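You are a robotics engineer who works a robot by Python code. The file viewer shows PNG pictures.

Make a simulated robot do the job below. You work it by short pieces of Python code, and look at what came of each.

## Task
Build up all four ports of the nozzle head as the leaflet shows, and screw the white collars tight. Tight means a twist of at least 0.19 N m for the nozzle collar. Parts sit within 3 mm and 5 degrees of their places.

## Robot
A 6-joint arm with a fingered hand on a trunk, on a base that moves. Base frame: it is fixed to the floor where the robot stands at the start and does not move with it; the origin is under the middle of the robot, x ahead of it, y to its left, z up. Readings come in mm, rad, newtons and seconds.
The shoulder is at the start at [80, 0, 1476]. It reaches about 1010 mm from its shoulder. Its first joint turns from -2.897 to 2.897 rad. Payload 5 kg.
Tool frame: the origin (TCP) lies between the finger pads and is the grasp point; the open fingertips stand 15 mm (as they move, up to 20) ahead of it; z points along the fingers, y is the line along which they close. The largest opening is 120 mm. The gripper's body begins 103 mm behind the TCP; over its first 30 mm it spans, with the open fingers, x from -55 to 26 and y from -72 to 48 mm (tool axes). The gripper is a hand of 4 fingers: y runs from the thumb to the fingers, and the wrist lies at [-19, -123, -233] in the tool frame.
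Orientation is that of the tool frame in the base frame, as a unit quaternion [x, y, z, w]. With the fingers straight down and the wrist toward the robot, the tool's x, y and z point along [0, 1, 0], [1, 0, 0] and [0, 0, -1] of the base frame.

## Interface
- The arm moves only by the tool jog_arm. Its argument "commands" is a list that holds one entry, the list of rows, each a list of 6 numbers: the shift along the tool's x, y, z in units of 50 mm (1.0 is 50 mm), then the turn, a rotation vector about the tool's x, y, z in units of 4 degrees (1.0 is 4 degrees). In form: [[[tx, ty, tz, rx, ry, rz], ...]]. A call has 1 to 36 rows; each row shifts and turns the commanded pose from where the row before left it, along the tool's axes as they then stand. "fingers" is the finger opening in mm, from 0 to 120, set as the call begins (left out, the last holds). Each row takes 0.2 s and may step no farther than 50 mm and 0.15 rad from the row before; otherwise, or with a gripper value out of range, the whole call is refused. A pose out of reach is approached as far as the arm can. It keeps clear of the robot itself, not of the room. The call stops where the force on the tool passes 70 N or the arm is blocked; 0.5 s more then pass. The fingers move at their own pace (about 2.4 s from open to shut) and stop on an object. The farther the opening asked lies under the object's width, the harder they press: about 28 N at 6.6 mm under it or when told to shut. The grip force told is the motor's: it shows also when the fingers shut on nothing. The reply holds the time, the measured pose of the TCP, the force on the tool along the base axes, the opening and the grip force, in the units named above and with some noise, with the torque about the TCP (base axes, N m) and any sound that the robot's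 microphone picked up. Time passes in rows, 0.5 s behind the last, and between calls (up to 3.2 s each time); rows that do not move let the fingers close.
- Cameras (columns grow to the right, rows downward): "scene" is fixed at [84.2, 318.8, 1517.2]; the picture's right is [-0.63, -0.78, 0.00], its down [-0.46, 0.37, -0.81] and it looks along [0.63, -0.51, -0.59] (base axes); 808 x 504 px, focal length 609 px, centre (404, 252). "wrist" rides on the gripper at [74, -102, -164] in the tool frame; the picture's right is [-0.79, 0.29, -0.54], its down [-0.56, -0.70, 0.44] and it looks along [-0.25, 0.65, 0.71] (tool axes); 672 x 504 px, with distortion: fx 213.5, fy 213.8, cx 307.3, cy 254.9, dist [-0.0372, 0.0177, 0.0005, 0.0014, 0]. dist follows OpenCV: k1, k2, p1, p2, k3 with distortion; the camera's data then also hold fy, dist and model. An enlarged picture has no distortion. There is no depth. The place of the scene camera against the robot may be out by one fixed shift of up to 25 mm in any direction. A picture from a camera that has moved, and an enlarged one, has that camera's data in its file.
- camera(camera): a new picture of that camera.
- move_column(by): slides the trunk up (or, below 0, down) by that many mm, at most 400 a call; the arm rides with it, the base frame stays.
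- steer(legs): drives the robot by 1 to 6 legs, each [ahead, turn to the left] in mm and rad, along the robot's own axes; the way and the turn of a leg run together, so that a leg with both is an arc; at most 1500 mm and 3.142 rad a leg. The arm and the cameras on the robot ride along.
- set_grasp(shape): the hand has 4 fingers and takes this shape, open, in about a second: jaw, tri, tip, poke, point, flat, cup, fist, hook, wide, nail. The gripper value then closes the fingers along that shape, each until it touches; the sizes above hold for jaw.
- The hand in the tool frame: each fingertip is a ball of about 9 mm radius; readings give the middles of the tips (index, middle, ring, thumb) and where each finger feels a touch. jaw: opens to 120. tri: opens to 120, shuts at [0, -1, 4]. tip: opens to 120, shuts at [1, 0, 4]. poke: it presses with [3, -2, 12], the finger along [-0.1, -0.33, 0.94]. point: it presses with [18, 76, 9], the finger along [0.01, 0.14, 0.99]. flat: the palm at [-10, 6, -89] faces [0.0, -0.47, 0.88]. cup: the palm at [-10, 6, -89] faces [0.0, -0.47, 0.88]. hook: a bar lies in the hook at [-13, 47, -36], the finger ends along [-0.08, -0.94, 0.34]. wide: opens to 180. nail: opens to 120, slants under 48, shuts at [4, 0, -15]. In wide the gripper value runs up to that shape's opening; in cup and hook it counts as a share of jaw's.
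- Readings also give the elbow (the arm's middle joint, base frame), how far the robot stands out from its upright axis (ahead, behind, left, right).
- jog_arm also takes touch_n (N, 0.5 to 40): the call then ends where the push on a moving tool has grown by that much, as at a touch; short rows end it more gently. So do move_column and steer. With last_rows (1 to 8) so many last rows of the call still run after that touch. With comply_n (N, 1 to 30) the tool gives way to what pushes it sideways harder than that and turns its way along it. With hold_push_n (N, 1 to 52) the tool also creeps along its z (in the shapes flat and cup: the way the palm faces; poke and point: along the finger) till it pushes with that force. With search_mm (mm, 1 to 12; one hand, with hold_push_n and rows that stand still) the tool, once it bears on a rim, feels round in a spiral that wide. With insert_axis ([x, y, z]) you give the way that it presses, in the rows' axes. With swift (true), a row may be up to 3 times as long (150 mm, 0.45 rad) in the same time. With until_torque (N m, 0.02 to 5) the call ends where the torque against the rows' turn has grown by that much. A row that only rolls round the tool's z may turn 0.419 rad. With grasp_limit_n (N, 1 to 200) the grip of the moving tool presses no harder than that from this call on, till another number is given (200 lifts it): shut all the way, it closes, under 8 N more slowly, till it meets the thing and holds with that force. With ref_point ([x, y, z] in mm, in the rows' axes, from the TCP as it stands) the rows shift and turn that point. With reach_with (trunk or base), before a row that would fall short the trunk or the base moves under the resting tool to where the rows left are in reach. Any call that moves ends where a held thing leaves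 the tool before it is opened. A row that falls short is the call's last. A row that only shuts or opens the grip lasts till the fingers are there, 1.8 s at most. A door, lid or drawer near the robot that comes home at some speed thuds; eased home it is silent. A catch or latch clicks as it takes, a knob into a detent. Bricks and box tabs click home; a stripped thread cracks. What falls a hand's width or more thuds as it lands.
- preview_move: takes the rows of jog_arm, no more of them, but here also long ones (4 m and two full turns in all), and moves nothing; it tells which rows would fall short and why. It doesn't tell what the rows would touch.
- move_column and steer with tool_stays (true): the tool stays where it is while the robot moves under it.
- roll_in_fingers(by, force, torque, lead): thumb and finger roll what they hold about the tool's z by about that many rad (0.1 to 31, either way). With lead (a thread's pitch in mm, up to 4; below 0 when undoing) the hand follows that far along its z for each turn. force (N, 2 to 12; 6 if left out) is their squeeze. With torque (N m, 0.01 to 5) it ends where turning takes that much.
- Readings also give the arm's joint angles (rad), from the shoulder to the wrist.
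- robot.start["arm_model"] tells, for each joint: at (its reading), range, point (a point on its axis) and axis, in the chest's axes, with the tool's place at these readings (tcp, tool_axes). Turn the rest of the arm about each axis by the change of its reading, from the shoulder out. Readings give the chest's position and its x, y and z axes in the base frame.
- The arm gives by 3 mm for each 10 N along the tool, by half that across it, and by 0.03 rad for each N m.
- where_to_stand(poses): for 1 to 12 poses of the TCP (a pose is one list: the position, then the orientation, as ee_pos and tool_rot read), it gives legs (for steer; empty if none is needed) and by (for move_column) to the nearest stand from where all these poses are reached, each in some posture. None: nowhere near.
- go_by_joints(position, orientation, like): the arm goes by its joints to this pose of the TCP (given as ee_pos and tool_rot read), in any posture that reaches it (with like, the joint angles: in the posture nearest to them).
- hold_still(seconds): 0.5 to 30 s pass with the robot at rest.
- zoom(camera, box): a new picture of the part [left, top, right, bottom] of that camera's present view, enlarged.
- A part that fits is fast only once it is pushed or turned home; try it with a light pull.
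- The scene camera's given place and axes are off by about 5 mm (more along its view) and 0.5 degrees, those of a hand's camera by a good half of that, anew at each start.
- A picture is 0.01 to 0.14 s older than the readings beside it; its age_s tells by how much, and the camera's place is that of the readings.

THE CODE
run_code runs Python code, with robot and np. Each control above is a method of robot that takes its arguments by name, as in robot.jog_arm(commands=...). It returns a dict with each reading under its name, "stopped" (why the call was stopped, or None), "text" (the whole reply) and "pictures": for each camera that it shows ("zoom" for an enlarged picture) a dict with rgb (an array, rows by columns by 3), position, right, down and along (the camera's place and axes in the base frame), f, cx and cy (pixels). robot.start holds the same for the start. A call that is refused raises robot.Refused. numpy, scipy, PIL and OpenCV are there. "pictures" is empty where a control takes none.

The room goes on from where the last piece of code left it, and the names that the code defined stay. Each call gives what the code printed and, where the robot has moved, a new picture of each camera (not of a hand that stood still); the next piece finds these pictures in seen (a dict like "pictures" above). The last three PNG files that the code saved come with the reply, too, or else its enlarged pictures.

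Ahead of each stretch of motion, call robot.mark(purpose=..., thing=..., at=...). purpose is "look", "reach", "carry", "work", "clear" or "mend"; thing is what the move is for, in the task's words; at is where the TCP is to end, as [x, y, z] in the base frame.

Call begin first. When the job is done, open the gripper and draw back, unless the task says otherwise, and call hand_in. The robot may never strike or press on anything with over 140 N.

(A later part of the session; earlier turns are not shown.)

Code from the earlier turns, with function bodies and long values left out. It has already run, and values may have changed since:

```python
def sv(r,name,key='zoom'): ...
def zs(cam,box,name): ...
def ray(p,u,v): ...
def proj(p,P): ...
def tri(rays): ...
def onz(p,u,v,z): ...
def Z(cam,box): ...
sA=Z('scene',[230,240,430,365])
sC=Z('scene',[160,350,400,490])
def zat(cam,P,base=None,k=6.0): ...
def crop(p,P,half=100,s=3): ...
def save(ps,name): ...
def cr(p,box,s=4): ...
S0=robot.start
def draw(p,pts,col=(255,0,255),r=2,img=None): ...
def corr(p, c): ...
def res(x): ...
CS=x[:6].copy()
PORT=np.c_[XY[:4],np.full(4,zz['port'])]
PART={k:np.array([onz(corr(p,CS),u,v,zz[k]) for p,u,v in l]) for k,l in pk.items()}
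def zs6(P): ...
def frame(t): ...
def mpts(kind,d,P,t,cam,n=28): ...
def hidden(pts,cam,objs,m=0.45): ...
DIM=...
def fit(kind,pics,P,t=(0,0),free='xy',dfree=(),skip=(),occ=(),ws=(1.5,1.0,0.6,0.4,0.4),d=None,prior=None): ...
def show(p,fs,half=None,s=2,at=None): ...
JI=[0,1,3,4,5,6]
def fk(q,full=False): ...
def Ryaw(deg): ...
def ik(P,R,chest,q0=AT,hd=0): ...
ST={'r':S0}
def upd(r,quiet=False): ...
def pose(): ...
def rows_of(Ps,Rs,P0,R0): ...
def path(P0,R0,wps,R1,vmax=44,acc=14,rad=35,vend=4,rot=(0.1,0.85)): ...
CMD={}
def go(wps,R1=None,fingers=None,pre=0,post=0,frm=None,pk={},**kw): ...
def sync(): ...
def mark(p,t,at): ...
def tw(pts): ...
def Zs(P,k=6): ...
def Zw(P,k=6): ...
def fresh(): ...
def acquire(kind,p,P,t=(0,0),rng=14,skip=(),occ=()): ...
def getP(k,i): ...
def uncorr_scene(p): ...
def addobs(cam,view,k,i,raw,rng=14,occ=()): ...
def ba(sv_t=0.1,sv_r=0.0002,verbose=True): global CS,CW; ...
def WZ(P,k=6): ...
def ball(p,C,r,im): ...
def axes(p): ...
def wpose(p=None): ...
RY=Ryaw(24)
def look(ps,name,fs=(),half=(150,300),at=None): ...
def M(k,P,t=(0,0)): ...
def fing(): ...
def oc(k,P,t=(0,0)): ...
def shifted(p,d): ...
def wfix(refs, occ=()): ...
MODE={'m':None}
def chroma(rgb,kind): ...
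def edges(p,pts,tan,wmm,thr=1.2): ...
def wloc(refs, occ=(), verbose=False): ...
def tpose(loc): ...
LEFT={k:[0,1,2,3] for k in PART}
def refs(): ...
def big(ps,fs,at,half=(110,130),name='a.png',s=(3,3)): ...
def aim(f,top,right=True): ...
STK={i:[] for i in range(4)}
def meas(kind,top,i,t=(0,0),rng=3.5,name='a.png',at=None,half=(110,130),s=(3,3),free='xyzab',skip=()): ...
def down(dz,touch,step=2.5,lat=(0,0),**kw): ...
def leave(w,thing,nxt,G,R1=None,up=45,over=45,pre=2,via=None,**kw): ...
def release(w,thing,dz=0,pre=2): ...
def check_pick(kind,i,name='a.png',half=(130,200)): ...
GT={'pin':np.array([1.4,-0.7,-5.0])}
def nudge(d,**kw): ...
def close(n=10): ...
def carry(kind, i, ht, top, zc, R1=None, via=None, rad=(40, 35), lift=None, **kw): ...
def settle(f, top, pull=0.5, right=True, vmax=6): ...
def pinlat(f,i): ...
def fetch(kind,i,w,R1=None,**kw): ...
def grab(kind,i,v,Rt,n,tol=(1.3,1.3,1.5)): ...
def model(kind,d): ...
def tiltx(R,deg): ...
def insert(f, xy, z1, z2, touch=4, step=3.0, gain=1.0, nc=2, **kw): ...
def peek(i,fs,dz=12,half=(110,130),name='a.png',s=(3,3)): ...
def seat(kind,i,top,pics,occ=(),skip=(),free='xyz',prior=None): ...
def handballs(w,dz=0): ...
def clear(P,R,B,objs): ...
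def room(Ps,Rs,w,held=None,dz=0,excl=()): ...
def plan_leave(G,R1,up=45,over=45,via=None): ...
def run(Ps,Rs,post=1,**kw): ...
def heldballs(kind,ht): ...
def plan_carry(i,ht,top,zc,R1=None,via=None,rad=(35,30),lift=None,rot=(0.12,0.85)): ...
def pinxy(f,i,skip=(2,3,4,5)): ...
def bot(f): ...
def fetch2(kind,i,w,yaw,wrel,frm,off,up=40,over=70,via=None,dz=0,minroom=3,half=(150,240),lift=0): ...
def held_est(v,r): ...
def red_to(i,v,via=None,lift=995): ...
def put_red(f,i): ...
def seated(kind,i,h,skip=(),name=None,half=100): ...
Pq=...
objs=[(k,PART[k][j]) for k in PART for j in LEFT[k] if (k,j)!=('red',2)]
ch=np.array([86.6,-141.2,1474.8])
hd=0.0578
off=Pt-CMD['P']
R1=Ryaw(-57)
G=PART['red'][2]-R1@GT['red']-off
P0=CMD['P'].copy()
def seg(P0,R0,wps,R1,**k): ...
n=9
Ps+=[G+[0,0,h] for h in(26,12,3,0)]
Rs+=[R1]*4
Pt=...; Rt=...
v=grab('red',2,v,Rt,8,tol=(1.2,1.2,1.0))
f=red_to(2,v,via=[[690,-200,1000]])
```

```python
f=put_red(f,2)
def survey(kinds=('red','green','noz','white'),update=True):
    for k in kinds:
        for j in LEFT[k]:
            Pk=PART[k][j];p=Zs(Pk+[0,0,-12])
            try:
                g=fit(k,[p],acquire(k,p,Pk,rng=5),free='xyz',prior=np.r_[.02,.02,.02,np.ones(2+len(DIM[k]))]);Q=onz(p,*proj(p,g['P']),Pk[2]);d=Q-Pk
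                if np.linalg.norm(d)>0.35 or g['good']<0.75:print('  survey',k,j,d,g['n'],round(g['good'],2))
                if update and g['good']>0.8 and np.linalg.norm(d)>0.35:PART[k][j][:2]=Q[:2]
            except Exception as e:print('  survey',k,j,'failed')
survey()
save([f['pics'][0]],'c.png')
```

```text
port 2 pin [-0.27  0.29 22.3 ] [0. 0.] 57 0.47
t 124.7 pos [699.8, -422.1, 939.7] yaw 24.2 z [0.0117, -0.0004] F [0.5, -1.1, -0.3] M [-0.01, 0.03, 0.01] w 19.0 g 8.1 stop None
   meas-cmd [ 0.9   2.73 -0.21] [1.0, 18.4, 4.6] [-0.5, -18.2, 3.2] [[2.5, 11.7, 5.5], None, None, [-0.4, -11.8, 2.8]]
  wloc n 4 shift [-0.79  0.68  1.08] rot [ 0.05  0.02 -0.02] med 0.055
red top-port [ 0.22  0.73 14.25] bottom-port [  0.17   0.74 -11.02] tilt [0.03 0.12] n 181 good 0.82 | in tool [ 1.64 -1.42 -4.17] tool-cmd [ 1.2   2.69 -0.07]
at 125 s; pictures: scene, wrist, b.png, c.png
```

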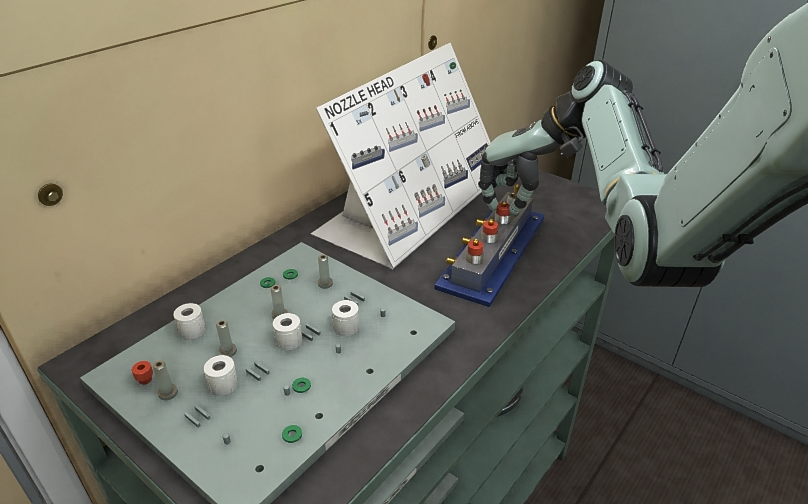

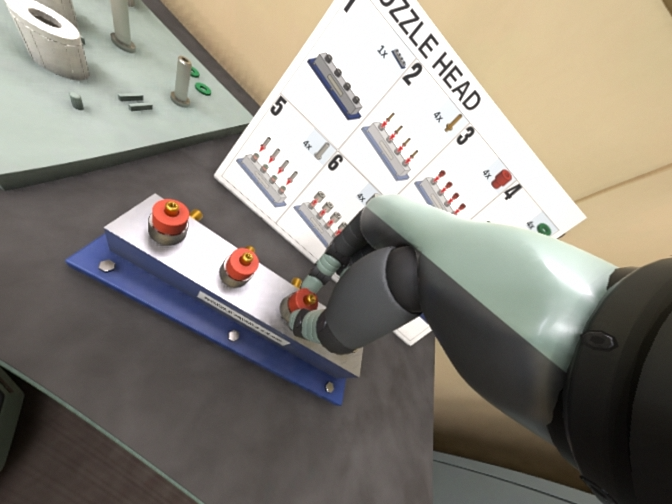

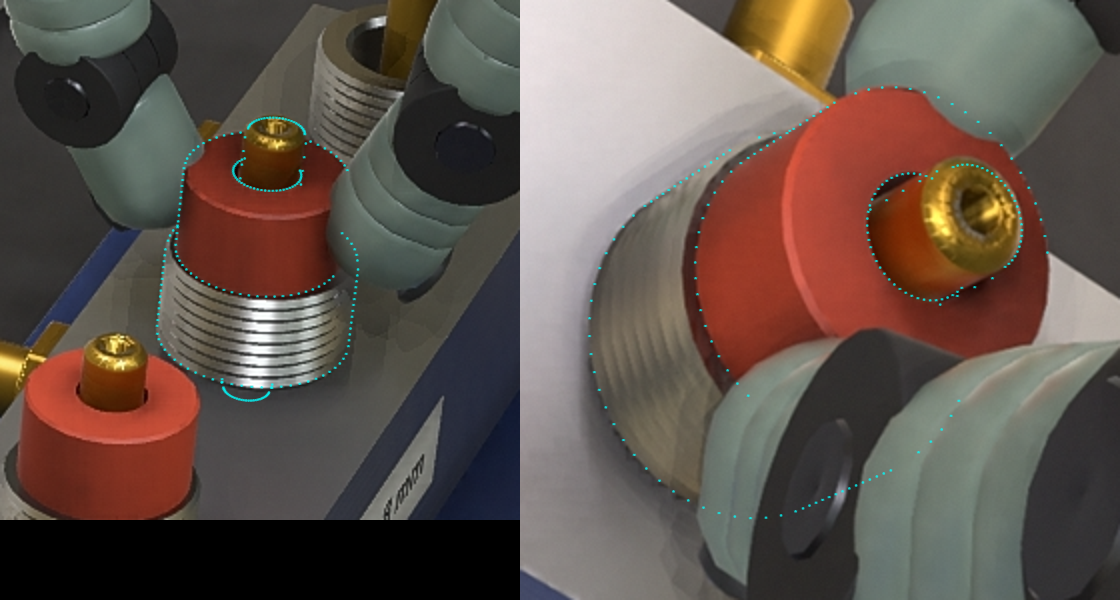

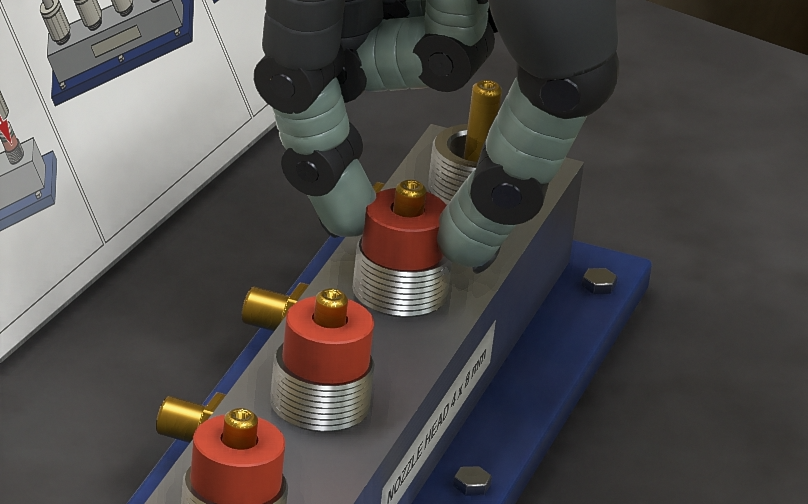

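```python
STK[2].append(('red',PORT[2]+[0,0,14.3]))
def verify(kind,i):
    # is the part where I think it is? (wrist camera)
    Pk=PART[kind][i];p=corr(Zw(Pk+[0,0,-8]),LOC['c'][0]);oo=fing();MODE['m']=kind
    try:g=fit(kind,[p],acquire(kind,p,Pk,rng=5,occ=oo),free='xyz',occ=oo,ws=(1,0.6,0.35,0.3))
    finally:MODE['m']=None
    d=onz(p,*proj(p,g['P']),Pk[2])-Pk;print('  verify',d,g['n'],round(g['good'],2));return np.linalg.norm(d)<0.9 and g['good']>0.6 and g['n']>40
LOC={};_wloc=wloc
def wloc(*a,**k):
    LOC['c']=_wloc(*a,**k);return LOC['c']
def descend(kind,i,v,Rt,w,n,tol,dz=0,half=(150,240)):
    if not verify(kind,i):print('part not found where expected');return None
    e=Rt@(v-GT[kind]);P0=CMD['P'].copy();G=P0+e
    Ps,Rs=seg(P0,CMD['R'],[np.r_[G[:2],P0[2]+e[2]*0.35],G],CMD['R'],acc=9,vmax=20,rad=6,vend=3)
    if room(Ps,Rs,w,dz=dz,excl=[(kind,i)])<3:return None
    run(Ps,Rs,post=0);v,Pt,Rt=check_pick(kind,i,half=half)
    return grab(kind,i,v,Rt,n,tol=tol) if n else (v,Pt,Rt)
v,Pt,Rt=fetch2('red',3,39,70,36,2,np.array([-1,1.5,0.3]),up=55,over=55,via=[[700,-150,1005]],lift=35)
```

```text
room: leaflet (77, array([ 700., -219., 1002.])) parts (18, 'noz', array([755., 220., 940.])) held (999,)
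t 126.4 pos [699.5, -421.8, 939.7] yaw 24.2 z [0.0117, -0.0004] F [0.0, -0.1, 0.3] M [0.01, 0.01, -0.01] w 35.1 g 0.0 stop None
t 131.3 pos [754.1, 220.0, 939.7] yaw 69.9 z [-0.002, 0.0003] F [0.2, 0.8, 0.4] M [-0.02, 0.04, 0.01] w 37.0 g 0.1 stop None
   rows 23 meas-cmd [-0.55  0.45  0.17]
  wloc n 5 shift [-1.78  0.77  0.32] rot [ 0.07  0.02 -0.11] med 0.062
red 3 top in tool [ 2.41 -2.   31.73] tool-cmd [-0.11  0.84  0.03] tips [-0.1, 28.6, 4.7] [-0.7, -29.6, 3.2]
at 131 s; pictures: scene, wrist, a.png
```

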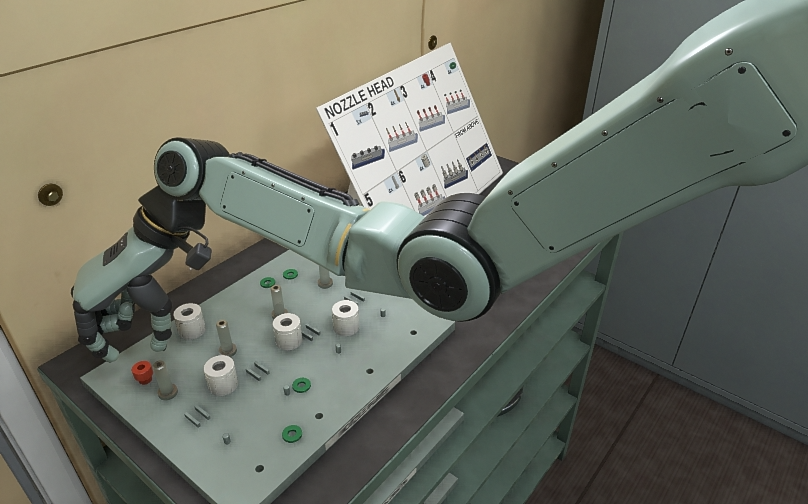

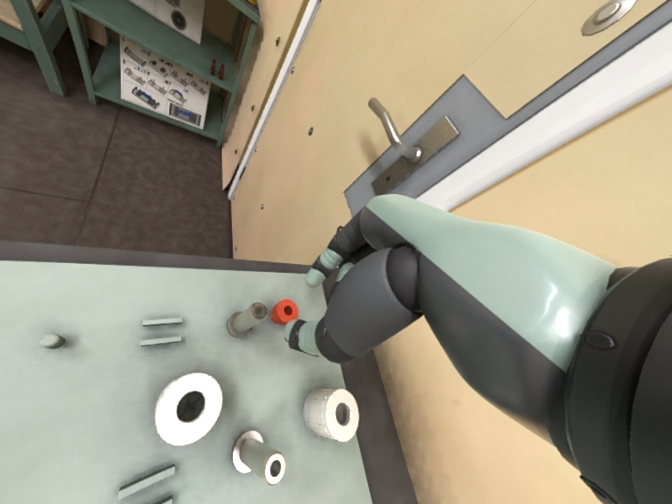

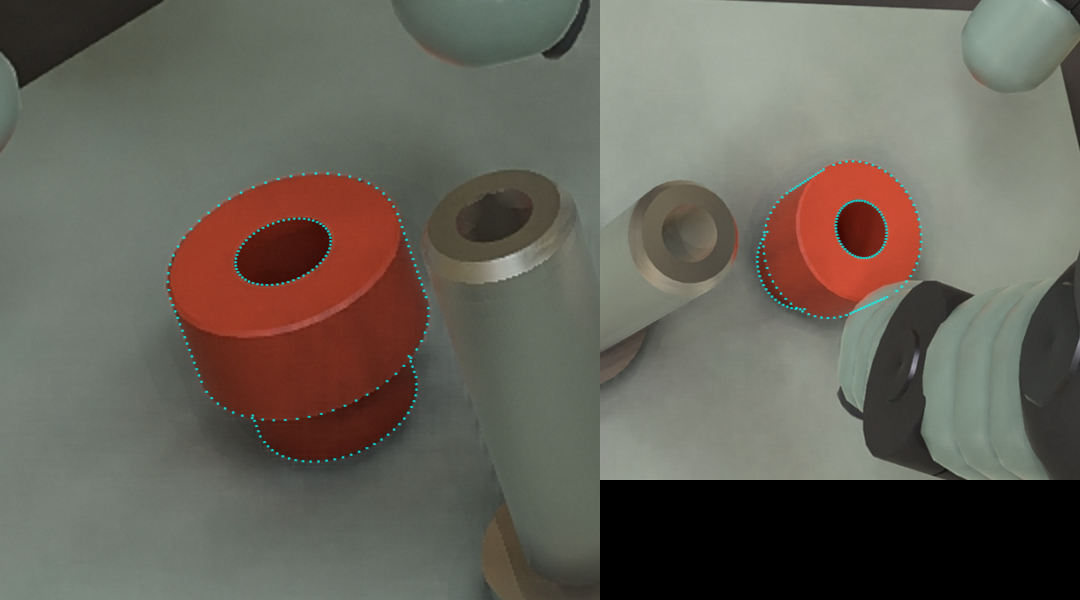

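```python
POFF=[np.array(o) for o in([0,2.0,0],[0.2,2.2,-0.2],[0.5,2.2,-0.3],[0,2.8,0.3])]
v=descend('red',3,v,Rt,39,8,tol=(1.5,1.5,1.2))
if v is not None: f=red_to(3,v,via=[[700,-200,1003]],lift=1000)
```

```text
verify [0.   0.05 0.  ] 153 0.96
  room: leaflet (255, array([754., 220., 907.])) parts (16, 'noz', array([754., 220., 905.])) held (999,)
t 132.8 pos [753.7, 221.3, 903.7] yaw 69.9 z [-0.002, 0.0003] F [-0.4, 0.5, 0.1] M [0.02, -0.04, -0.01] w 37.0 g 0.0 stop None
   rows 5 meas-cmd [-0.07  1.09 -1.1 ]
  wloc n 4 shift [-2.82  0.15  1.52] rot [ 0.01  0.03 -0.07] med 0.064
red 3 top in tool [ 1.08 -3.37 -3.86] tool-cmd [-0.04  1.95 -0.83] tips [-0.1, 28.6, 4.7] [-0.7, -29.6, 3.2]
t 134.3 pos [753.3, 221.4, 903.5] yaw 69.9 z [-0.002, 0.0003] F [1.0, -0.9, 1.0] M [0.0, -0.02, -0.03] w 20.2 g 7.9 stop None
    [2.2, 15.8, 5.2] [0.1, -21.4, 3.4] [[-0.8, 10.0, 4.7], None, None, [1.4, -14.6, 3.4]] [0.18, 0.04, 0.31]
  room: leaflet (78, array([ 704., -185., 1003.])) parts (15, 'noz', array([754., 220., 905.])) held (21, 'noz', array([754., 220., 905.]))
t 139.9 pos [726.8, -484.7, 974.4] yaw 24.2 z [0.0132, 0.0057] F [0.3, 0.0, -0.4] M [-0.03, 0.0, -0.04] w 19.2 g 8.1 stop None
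   rows 26 meas-cmd [-2.11  1.78 -2.84]
[[2.2, 15.8, 5.2], [-11.2, -2.4, -68.7], [-33.7, -5.9, -77.0], [2.1, -20.5, 3.2]] [[0.9, 9.7, 4.4], None, None, [2.9, -14.3, 3.3]]
  wloc n 5 shift [-0.84  1.13  1.38] rot [-0.12 -0.03  0.  ] med 0.060
red top-port [-0.31  0.23 49.6 ] bottom-port [ 0.06  0.66 24.34] tilt [ 0.97 -0.85] n 269 good 0.92 | in tool [ 1.33 -3.1  -4.47] tool-cmd [-0.43  2.8  -2.32]
at 140 s; pictures: scene, wrist, a.png
```

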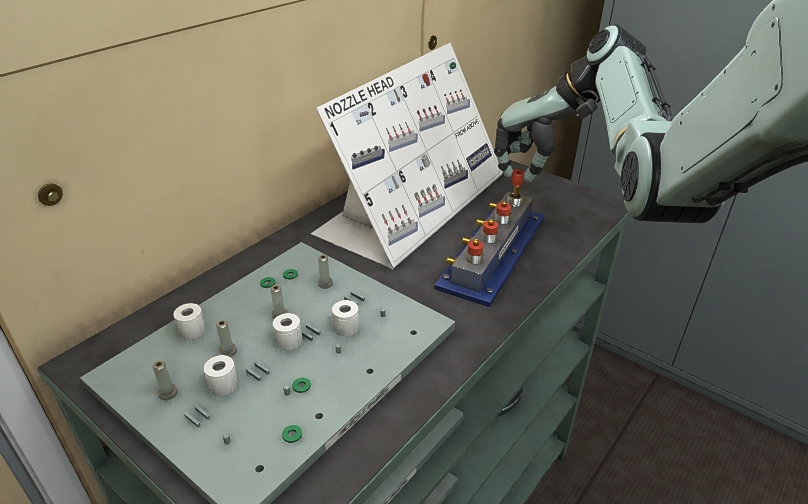

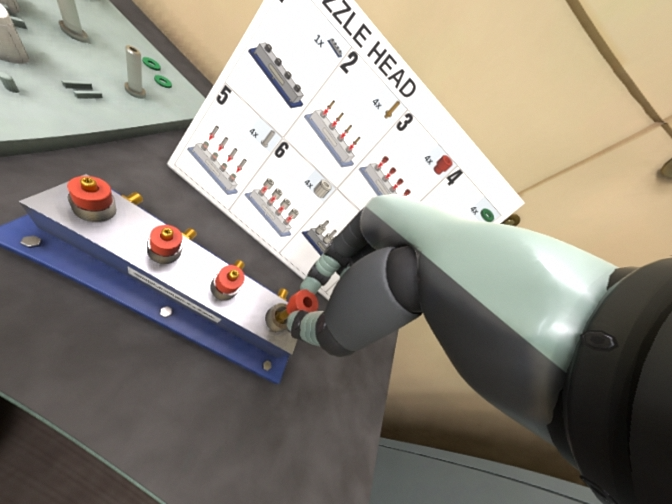

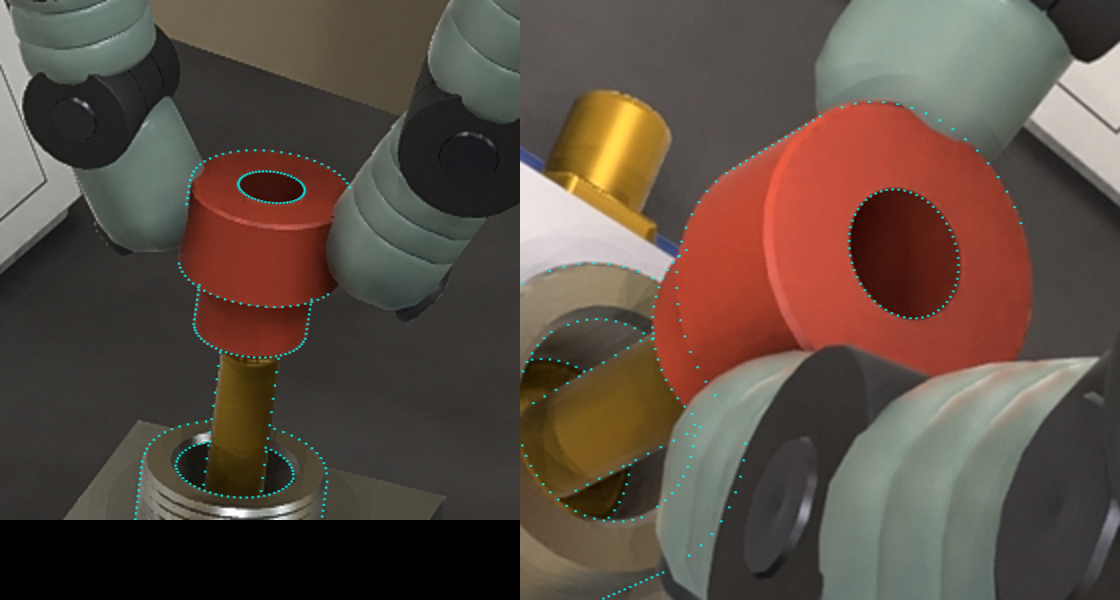

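```python
f=put_red(f,3)
survey()
save([seated('red',i,14.3,skip=(4,5),half=80)[1] for i in range(3)],'c.png')
```

```text
port 3 pin [-0.19  0.04 22.3 ] [0. 0.] 41 0.73
t 142.9 pos [727.5, -485.5, 948.3] yaw 23.9 z [0.0023, -0.0111] F [0.7, 1.1, -1.0] M [0.02, -0.03, -0.01] w 20.2 g 8.5 stop stopped in row 12: the force on the tool changed by as much as was asked; the commanded pose now lies on the row's line, as far along as the tool got
   meas-cmd [-1.58  1.22  7.37] [2.2, 15.8, 5.2] [0.2, -20.0, 3.5] [[0.9, 8.5, 5.2], None, None, [2.1, -14.4, 2.8]]
clock: 142.9
ee_pos: [727.5, -485.5, 948.3]
tool_rot: [0.545, 0.838, -0.004, 0.004]
contact_force: [0.7, 1.1, -1.0]
moment: [0.02, -0.03, -0.01]
width: 20.2
gripper_force: 8.5
shape: tip
fingertips: [[2.2, 15.8, 5.2], [-11.2, -2.4, -68.7], [-33.7, -5.9, -77.0], [0.2, -20.0, 3.5]]
touch: [[0.9, 8.5, 5.2], -, -, [2.1, -14.4, 2.8]]
joint angles: [0.794, 0.639, 0.0, 1.072, 0.583, -1.435, -1.155]
elbow: [370.4, -324.1, 1173.1]
joints allow a turn about the tool's z of: [2.793, -0.524]
trunk travel left (down, up): [-755.0, 85.0]
robot x, y, heading: [88.1, -140.0, 0.061]
stands out: [680.0, 296.0, 338.0, 500.0]
chest position: [86.3, -141.0, 1474.8]
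chest axes: [[0.9983, 0.0577, 0.0002], [-0.0577, 0.9983, -0.0002], [-0.0002, 0.0002, 1.0]]
stopped in row 12: the force on the tool changed by as much as was asked; the commanded pose now lies on the row's line, as far along as the tool got
  wloc n 4 shift [-1.    0.75  1.31] rot [-0.04  0.09 -0.19] med 0.060
red top-port [ 0.43 -0.5  22.93] bottom-port [ 0.03 -0.13 -2.32] tilt [0.85 0.92] n 209 good 0.81 | in tool [ 0.87 -2.91 -4.64] tool-cmd [-0.25  2.54  7.11]
port 0 red [-0.04  0.02 14.54] [-0.12  0.34] 118 0.97
port 1 red [-0.55 -0.03 14.48] [-0.27  0.25] 117 0.94
port 2 red [ 0.01  0.45 14.16] [-0.31 -0.06] 117 0.8
at 143 s; pictures: scene, wrist, b.png, c.png
```

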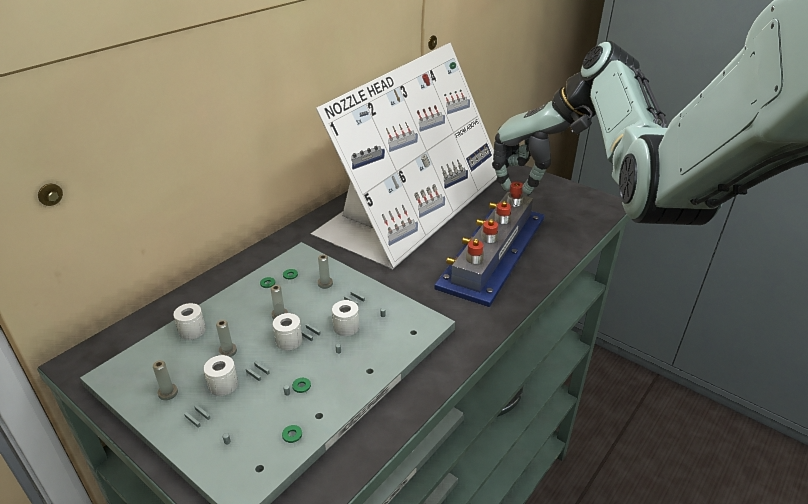

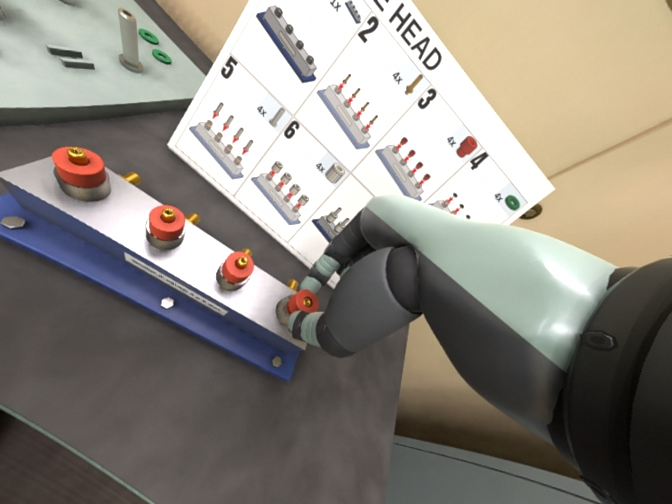

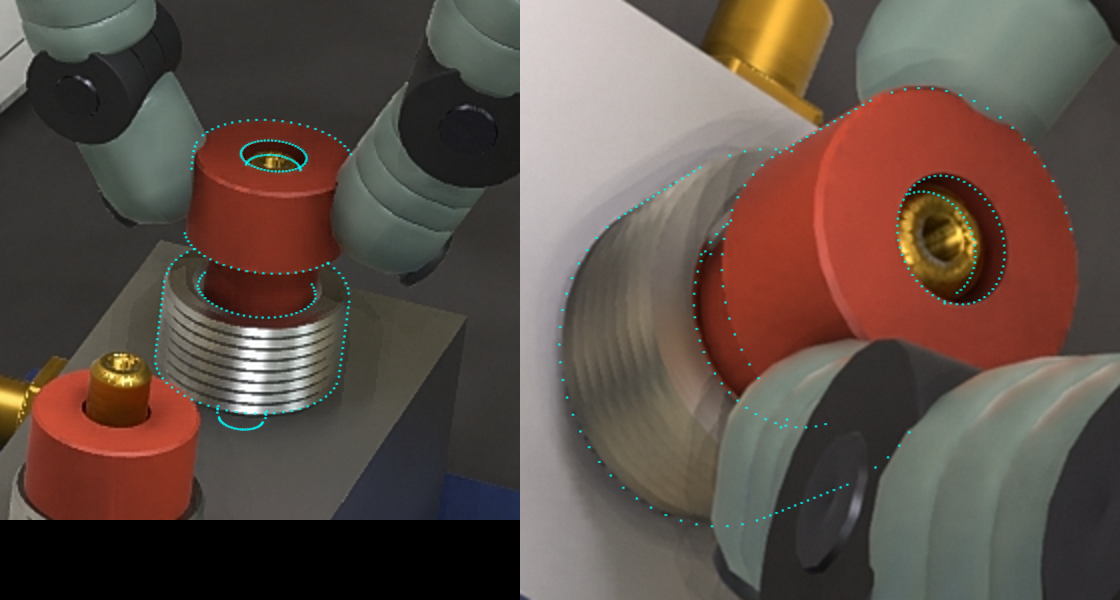

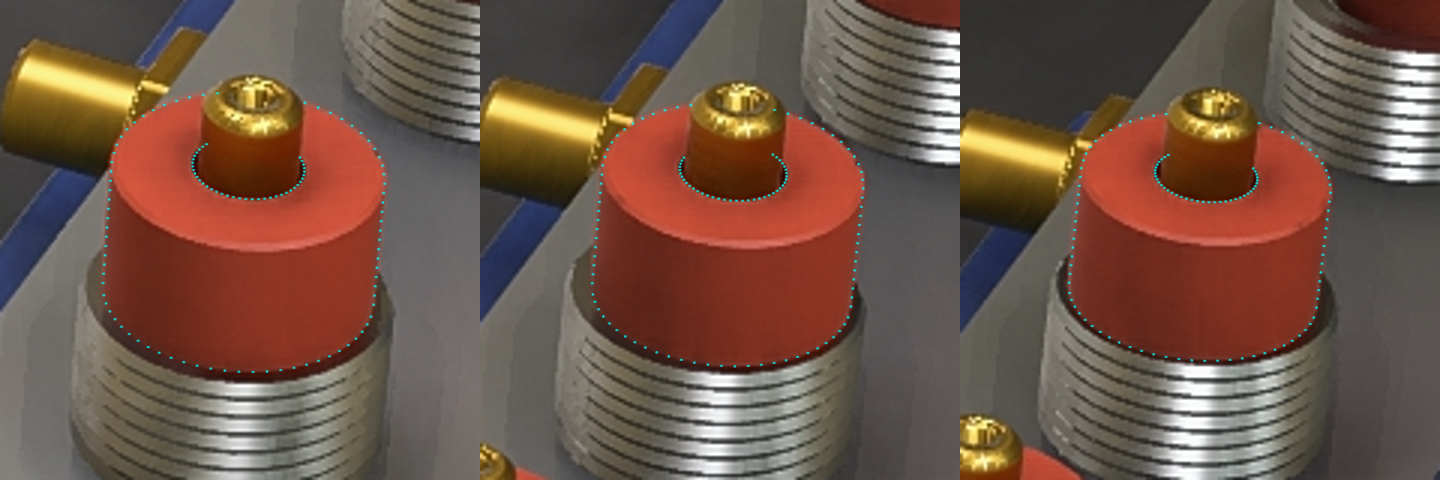

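```python
r=down(f['P'][2]-PORT[3][2]-13.4,6,step=2.4,lat=-(f['P']-PORT[3])[:2]*0.8);print(r['stopped'])
f=meas('red',PORT[3]+[0,0,14.3],3,half=(130,150),s=(2,2),skip=(4,5))
```

```text
t 144.0 pos [730.2, -485.6, 939.2] yaw 24.0 z [0.0007, -0.01] F [0.0, 0.4, -0.4] M [-0.01, 0.01, -0.01] w 20.2 g 8.1 stop None
   went [  1.12   1.12 -11.15] [2.2, 15.8, 5.2] [1.3, -20.8, 3.1] [[1.2, 9.9, 5.0], None, None, [2.0, -14.0, 3.3]]
None
  wloc n 3 shift [-1.25  1.07  0.47] rot [-0.02  0.01  0.01] med 0.041
red top-port [ 0.31 -0.34 14.41] bottom-port [ -0.15  -0.33 -10.85] tilt [0.03 1.04] n 179 good 0.92 | in tool [ 1.28 -3.08 -5.23] tool-cmd [ 0.29  2.01 -1.88]
at 144 s; pictures: scene, wrist, a.png
```

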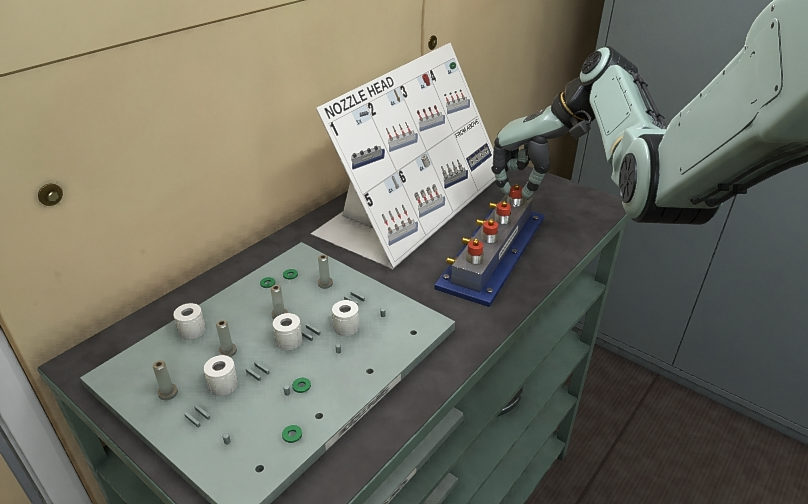

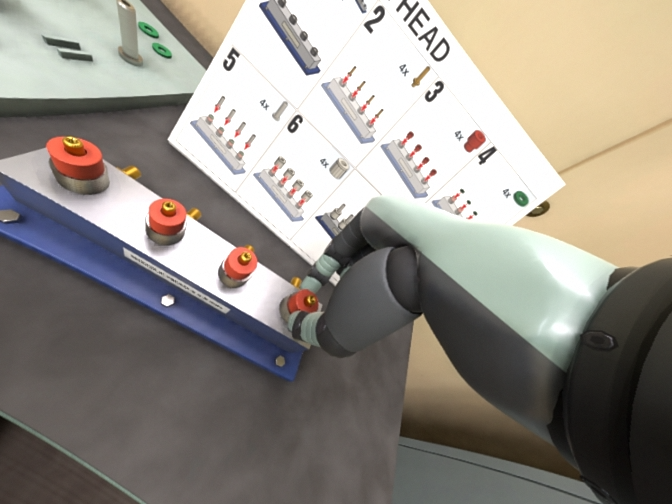

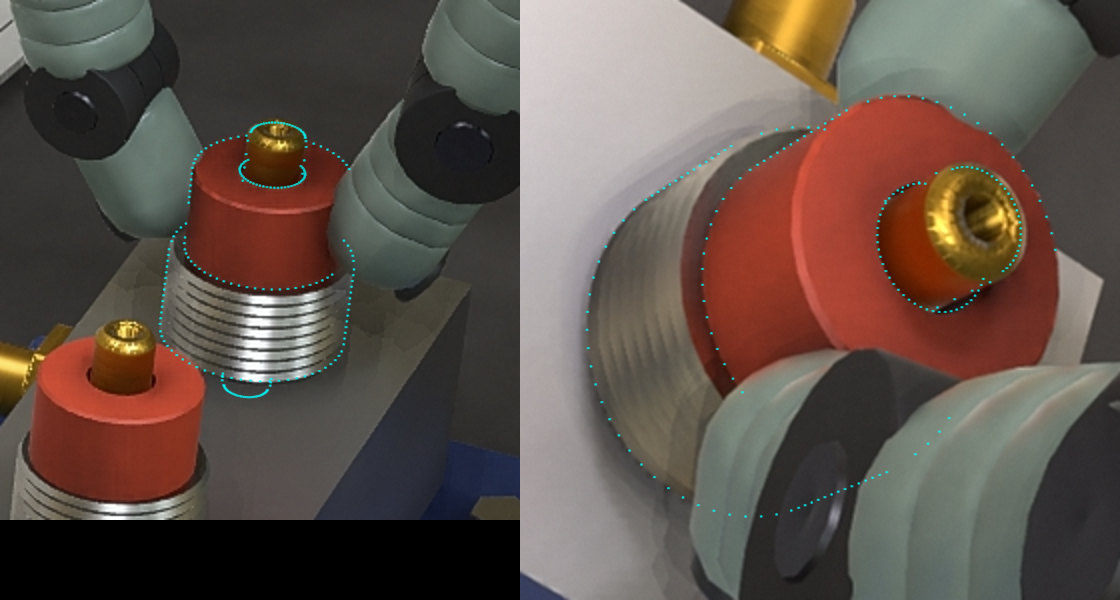

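```python
STK[3].append(('red',PORT[3]+[0,0,14.4]))
TRAY=PART['green'][3][2]-DIM['green'][2];print('tray',TRAY,PART['red'][0][2]-DIM['red'][4],PART['white'][0][2]-DIM['white'][2])
G=PART['green'][3]-RY@np.array([4,-1,0])+[0,0,85]
Ps,Rs=seg(CMD['P'].copy(),CMD['R'],[CMD['P']+[0,0,55],[610,-120,995],G],RY,acc=11,vmax=46,rad=[30,150],vend=5)
if room(Ps,Rs,40,excl=[('port',3)])>5:
    release(36,'red sleeve');mark('reach','green washer',G);run(Ps,Rs,post=0)
    r=upd(robot.set_grasp(shape='nail'));print(r['fingertips'])
    G=G+[0,0,-55];mark('reach','green washer',G)
    Ps,Rs=seg(CMD['P'].copy(),CMD['R'],[G],RY,acc=3,vmax=8,vend=3)
    r=run(Ps,Rs,post=1,fingers=35);print(r['fingertips'])
    v,Pt,Rt=check_pick('green',3,half=(240,250))
```

```text
tray 882.3182855257496 882.5668450219424 882.6395907232255
  room: leaflet (86, array([ 729., -486.,  941.])) parts (30, 'pin', array([ 665., -290.,  995.])) held (999,)
t 145.7 pos [730.4, -485.9, 939.0] yaw 23.9 z [-0.0004, -0.0117] F [0.6, -0.5, -0.4] M [0.01, 0.01, 0.04] w 38.2 g 0.1 stop None
t 150.1 pos [551.2, 106.3, 965.6] yaw 24.2 z [0.0017, -0.0011] F [0.0, 0.5, -0.7] M [0.04, -0.02, -0.01] w 38.2 g 0.1 stop None
   rows 20 meas-cmd [ 1.15  1.57 -5.2 ]
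t 151.0 pos [551.1, 106.0, 965.7] yaw 24.2 z [0.0011, 0.0017] F [1.2, -0.3, -0.2] M [0.04, 0.01, 0.0] w 113.1 g 0.1 stop None
[[0.4, 68.4, 2.9], [-10.4, -4.3, -56.4], [-33.9, -8.3, -64.5], [-0.5, -69.9, 1.8]]
t 153.3 pos [549.9, 106.5, 913.0] yaw 24.2 z [0.0011, 0.0017] F [0.5, -0.6, 0.6] M [0.02, 0.05, -0.03] w 35.9 g 0.0 stop None
   rows 11 meas-cmd [-0.15  1.77 -2.8 ]
[[2.7, 27.6, -14.5], [-10.8, -4.0, -55.8], [-33.9, -8.3, -64.5], [2.6, -28.2, -16.8]]
  wloc n 4 shift [ 0.15 -1.37 -0.21] rot [-0.01 -0.04 -0.03] med 0.050
green 3 top in tool [ 3.74 -0.99 27.35] tool-cmd [-0.12  0.24 -2.65] tips [2.7, 27.6, -14.5] [2.6, -28.2, -16.8]
at 153 s; pictures: scene, wrist, a.png
```

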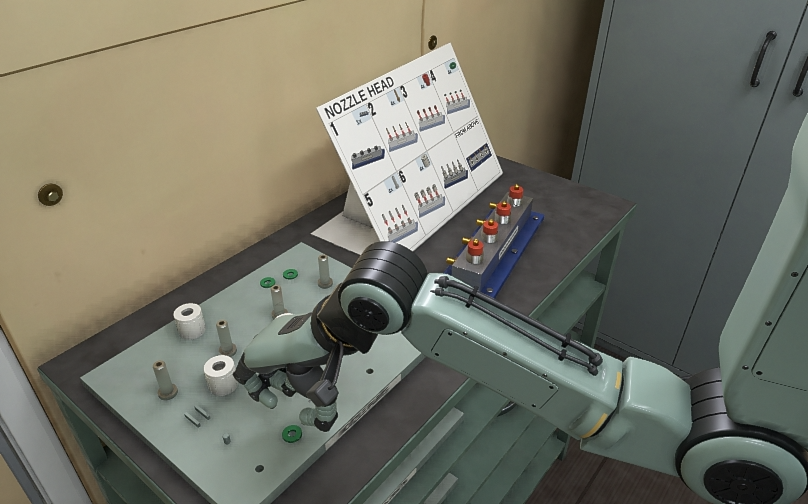

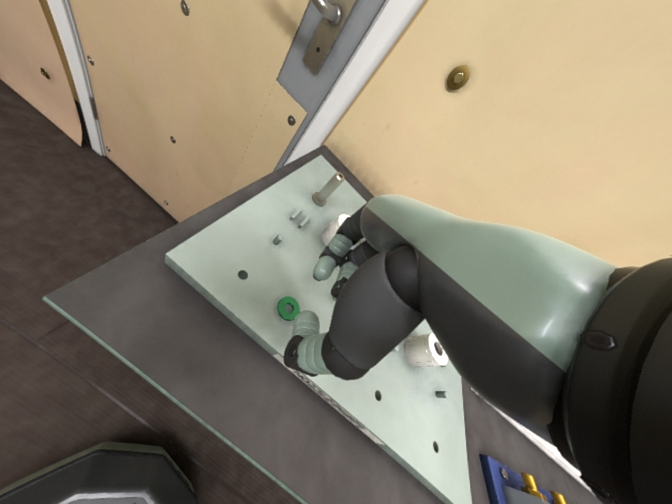

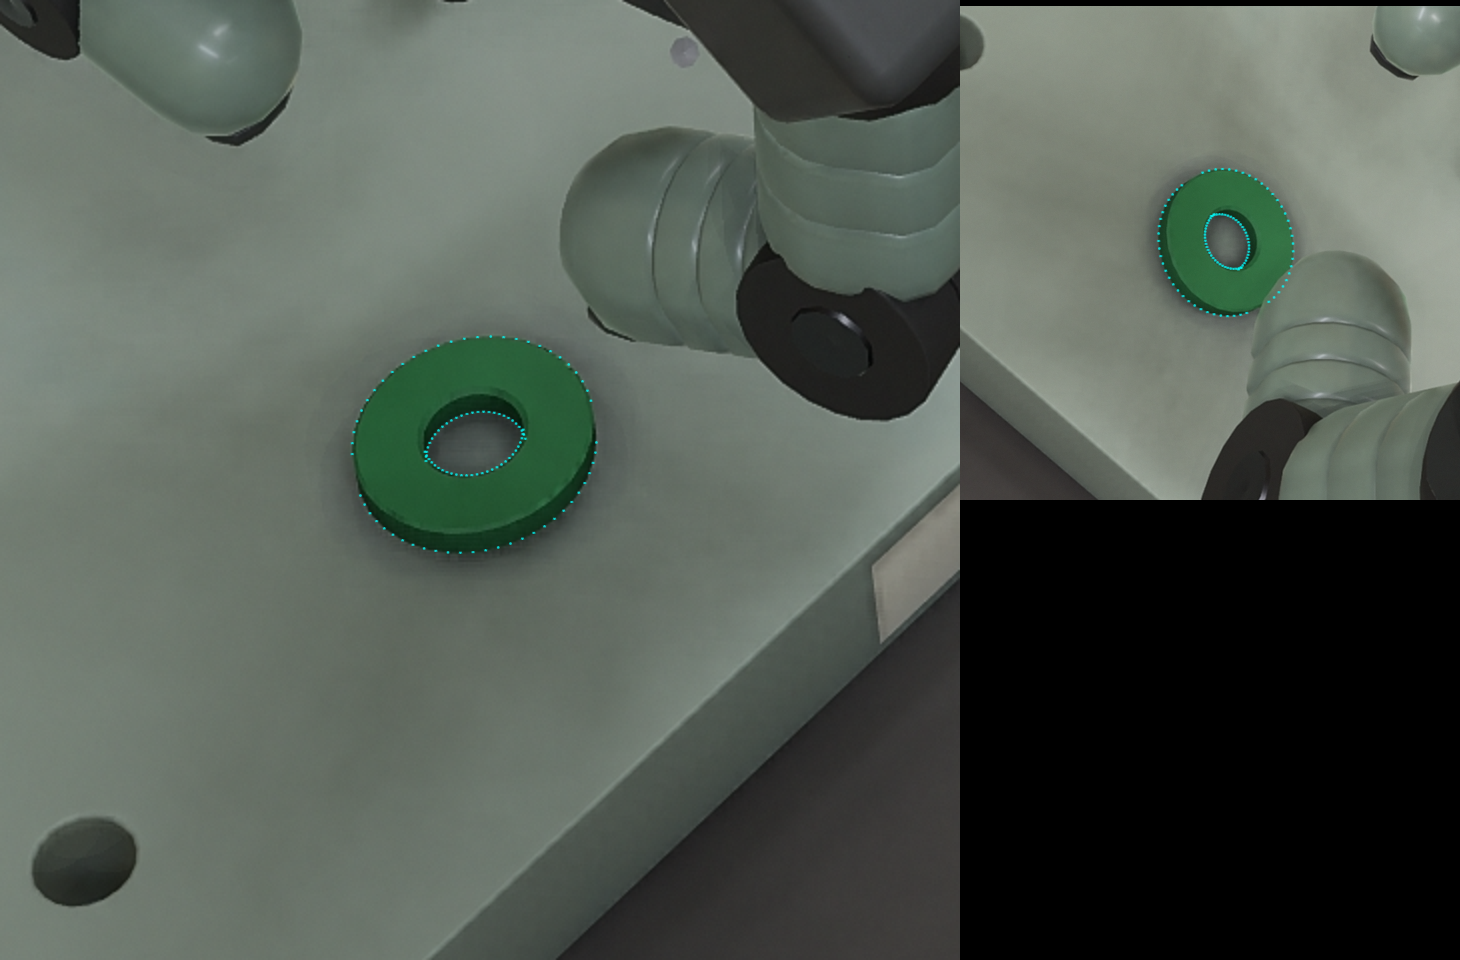

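```python
TRAY=882.5;sc=corr(S0['pictures']['scene'],CS)
PEG=[onz(corr(p,CS),u,v,TRAY+10) for p,u,v in[(sA,617,281),(sA,437,425),(sC,426,141),(sC,222,303)]];print(np.array(PEG))
GT['green']=np.array([4.0,-1.5,0])
e=Rt@(v-GT['green']);G=CMD['P']+e+[0,0,-4.5]
mark('reach','green washer',G+[0,0,-4]);run(*seg(CMD['P'].copy(),CMD['R'],[G],RY,acc=9,vmax=14,vend=3),post=0)
r=upd(robot.jog_arm(commands=[[[0.]*6]*3],hold_push_n=3));print(r['text'])
v,Pt,Rt=check_pick('green',3,half=(230,250))
```

```text
[[ 656.13 -116.89  892.5 ]
 [ 634.19  -19.67  892.5 ]
 [ 611.75   77.95  892.5 ]
 [ 590.24  175.36  892.5 ]]
t 154.4 pos [549.4, 105.1, 881.6] yaw 24.2 z [0.0011, 0.0017] F [0.4, -0.7, 0.3] M [-0.02, 0.02, 0.02] w 35.6 g 0.0 stop None
   rows 4 meas-cmd [-1.23  0.4  -2.34]
t 155.4 pos [550.7, 104.3, 877.1] yaw 24.2 z [0.0011, 0.0017] F [-0.5, -0.6, -0.1] M [0.04, -0.01, -0.03] w 35.6 g 0.0 stop None
clock: 155.4
ee_pos: [550.7, 104.3, 877.1]
tool_rot: [0.543, 0.84, 0.001, 0.0]
contact_force: [-0.5, -0.6, -0.1]
mean force: [0.18, -0.2, 0.35]
moment: [0.04, -0.01, -0.03]
width: 35.6
gripper_force: 0.0
shape: nail
fingertips: [[2.7, 27.6, -14.5], [-10.8, -4.0, -55.8], [-33.9, -8.3, -64.5], [2.6, -28.2, -16.8]]
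joint angles: [-0.499, -0.12, 0.0, 1.93, -0.089, -1.171, 0.143]
elbow: [155.2, -144.9, 1065.0]
joints allow a turn about the tool's z of: [1.571, -2.094]
trunk travel left (down, up): [-755.0, 85.0]
robot x, y, heading: [88.1, -140.0, 0.061]
stands out: [549.0, 296.0, 338.0, 338.0]
chest position: [86.6, -141.2, 1474.8]
chest axes: [[0.9983, 0.0578, 0.0], [-0.0578, 0.9983, 0.0], [0.0, 0.0, 1.0]]
  wloc n 3 shift [-0.57 -0.31  0.98] rot [ 0.04 -0.01 -0.13] med 0.049
green 3 top in tool [ 4.27 -2.1  -8.87] tool-cmd [ 0.55  0.25 -7.02] tips [2.7, 27.6, -14.5] [2.6, -28.2, -16.8]
at 155 s; pictures: scene, wrist, a.png
```

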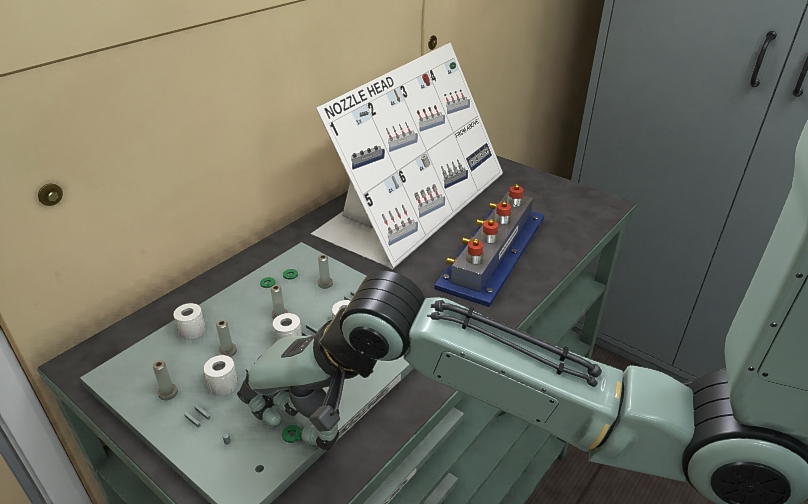

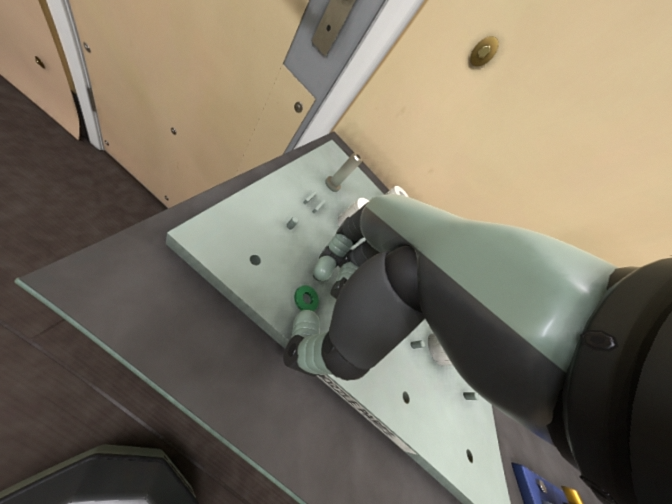

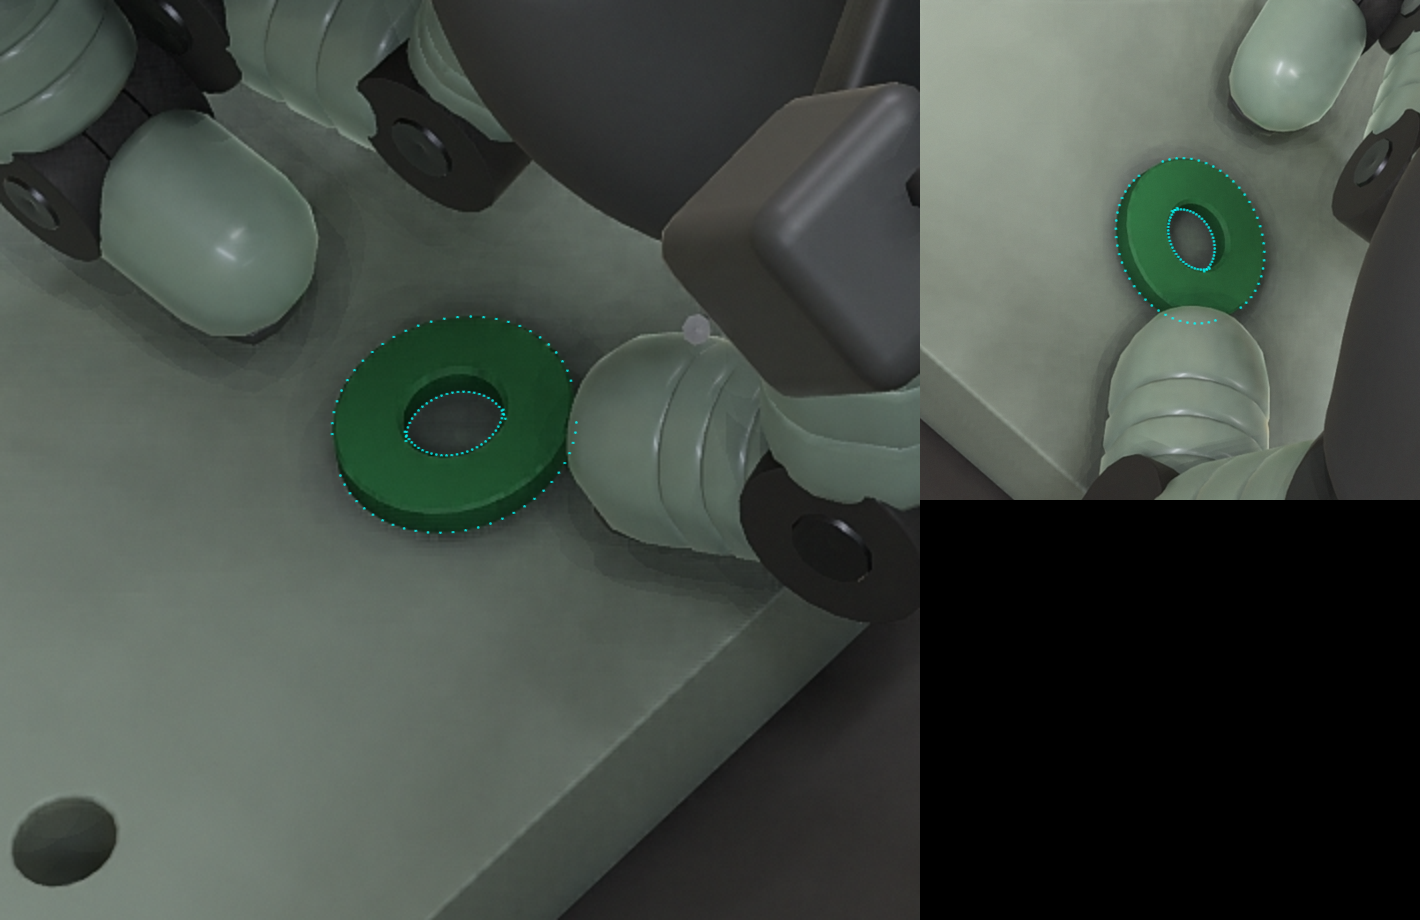

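```python
r=upd(robot.jog_arm(commands=[[[0.]*6]*4],hold_push_n=3));print(r['mean force'],r['fingertips'],r.get('touch'))
if r['mean force'][2]>1.0 or r['contact_force'][2]>2:
    r=upd(robot.jog_arm(commands=[[[0.]*6]*4],fingers=0,grasp_limit_n=5,hold_push_n=3));print(r['text'])
v,Pt,Rt=check_pick('green',3,half=(200,250))
```

```text
t 156.5 pos [551.3, 105.0, 872.6] yaw 24.2 z [0.0011, 0.0017] F [0.1, 0.2, 1.6] M [0.03, 0.03, 0.01] w 35.6 g 0.0 stop None
[-0.08, 0.14, 0.08] [[2.7, 27.6, -14.5], [-10.8, -4.0, -55.8], [-33.9, -8.3, -64.5], [2.6, -28.2, -16.8]] None
  wloc n 4 shift [-3.74  4.07 -2.91] rot [-0.16  1.47 -1.14] med 0.211
green 3 top in tool [  4.33  -2.55 -13.73] tool-cmd [  1.26   0.02 -11.72] tips [2.7, 27.6, -14.5] [2.6, -28.2, -16.8]
at 157 s; pictures: scene, wrist, a.png
```

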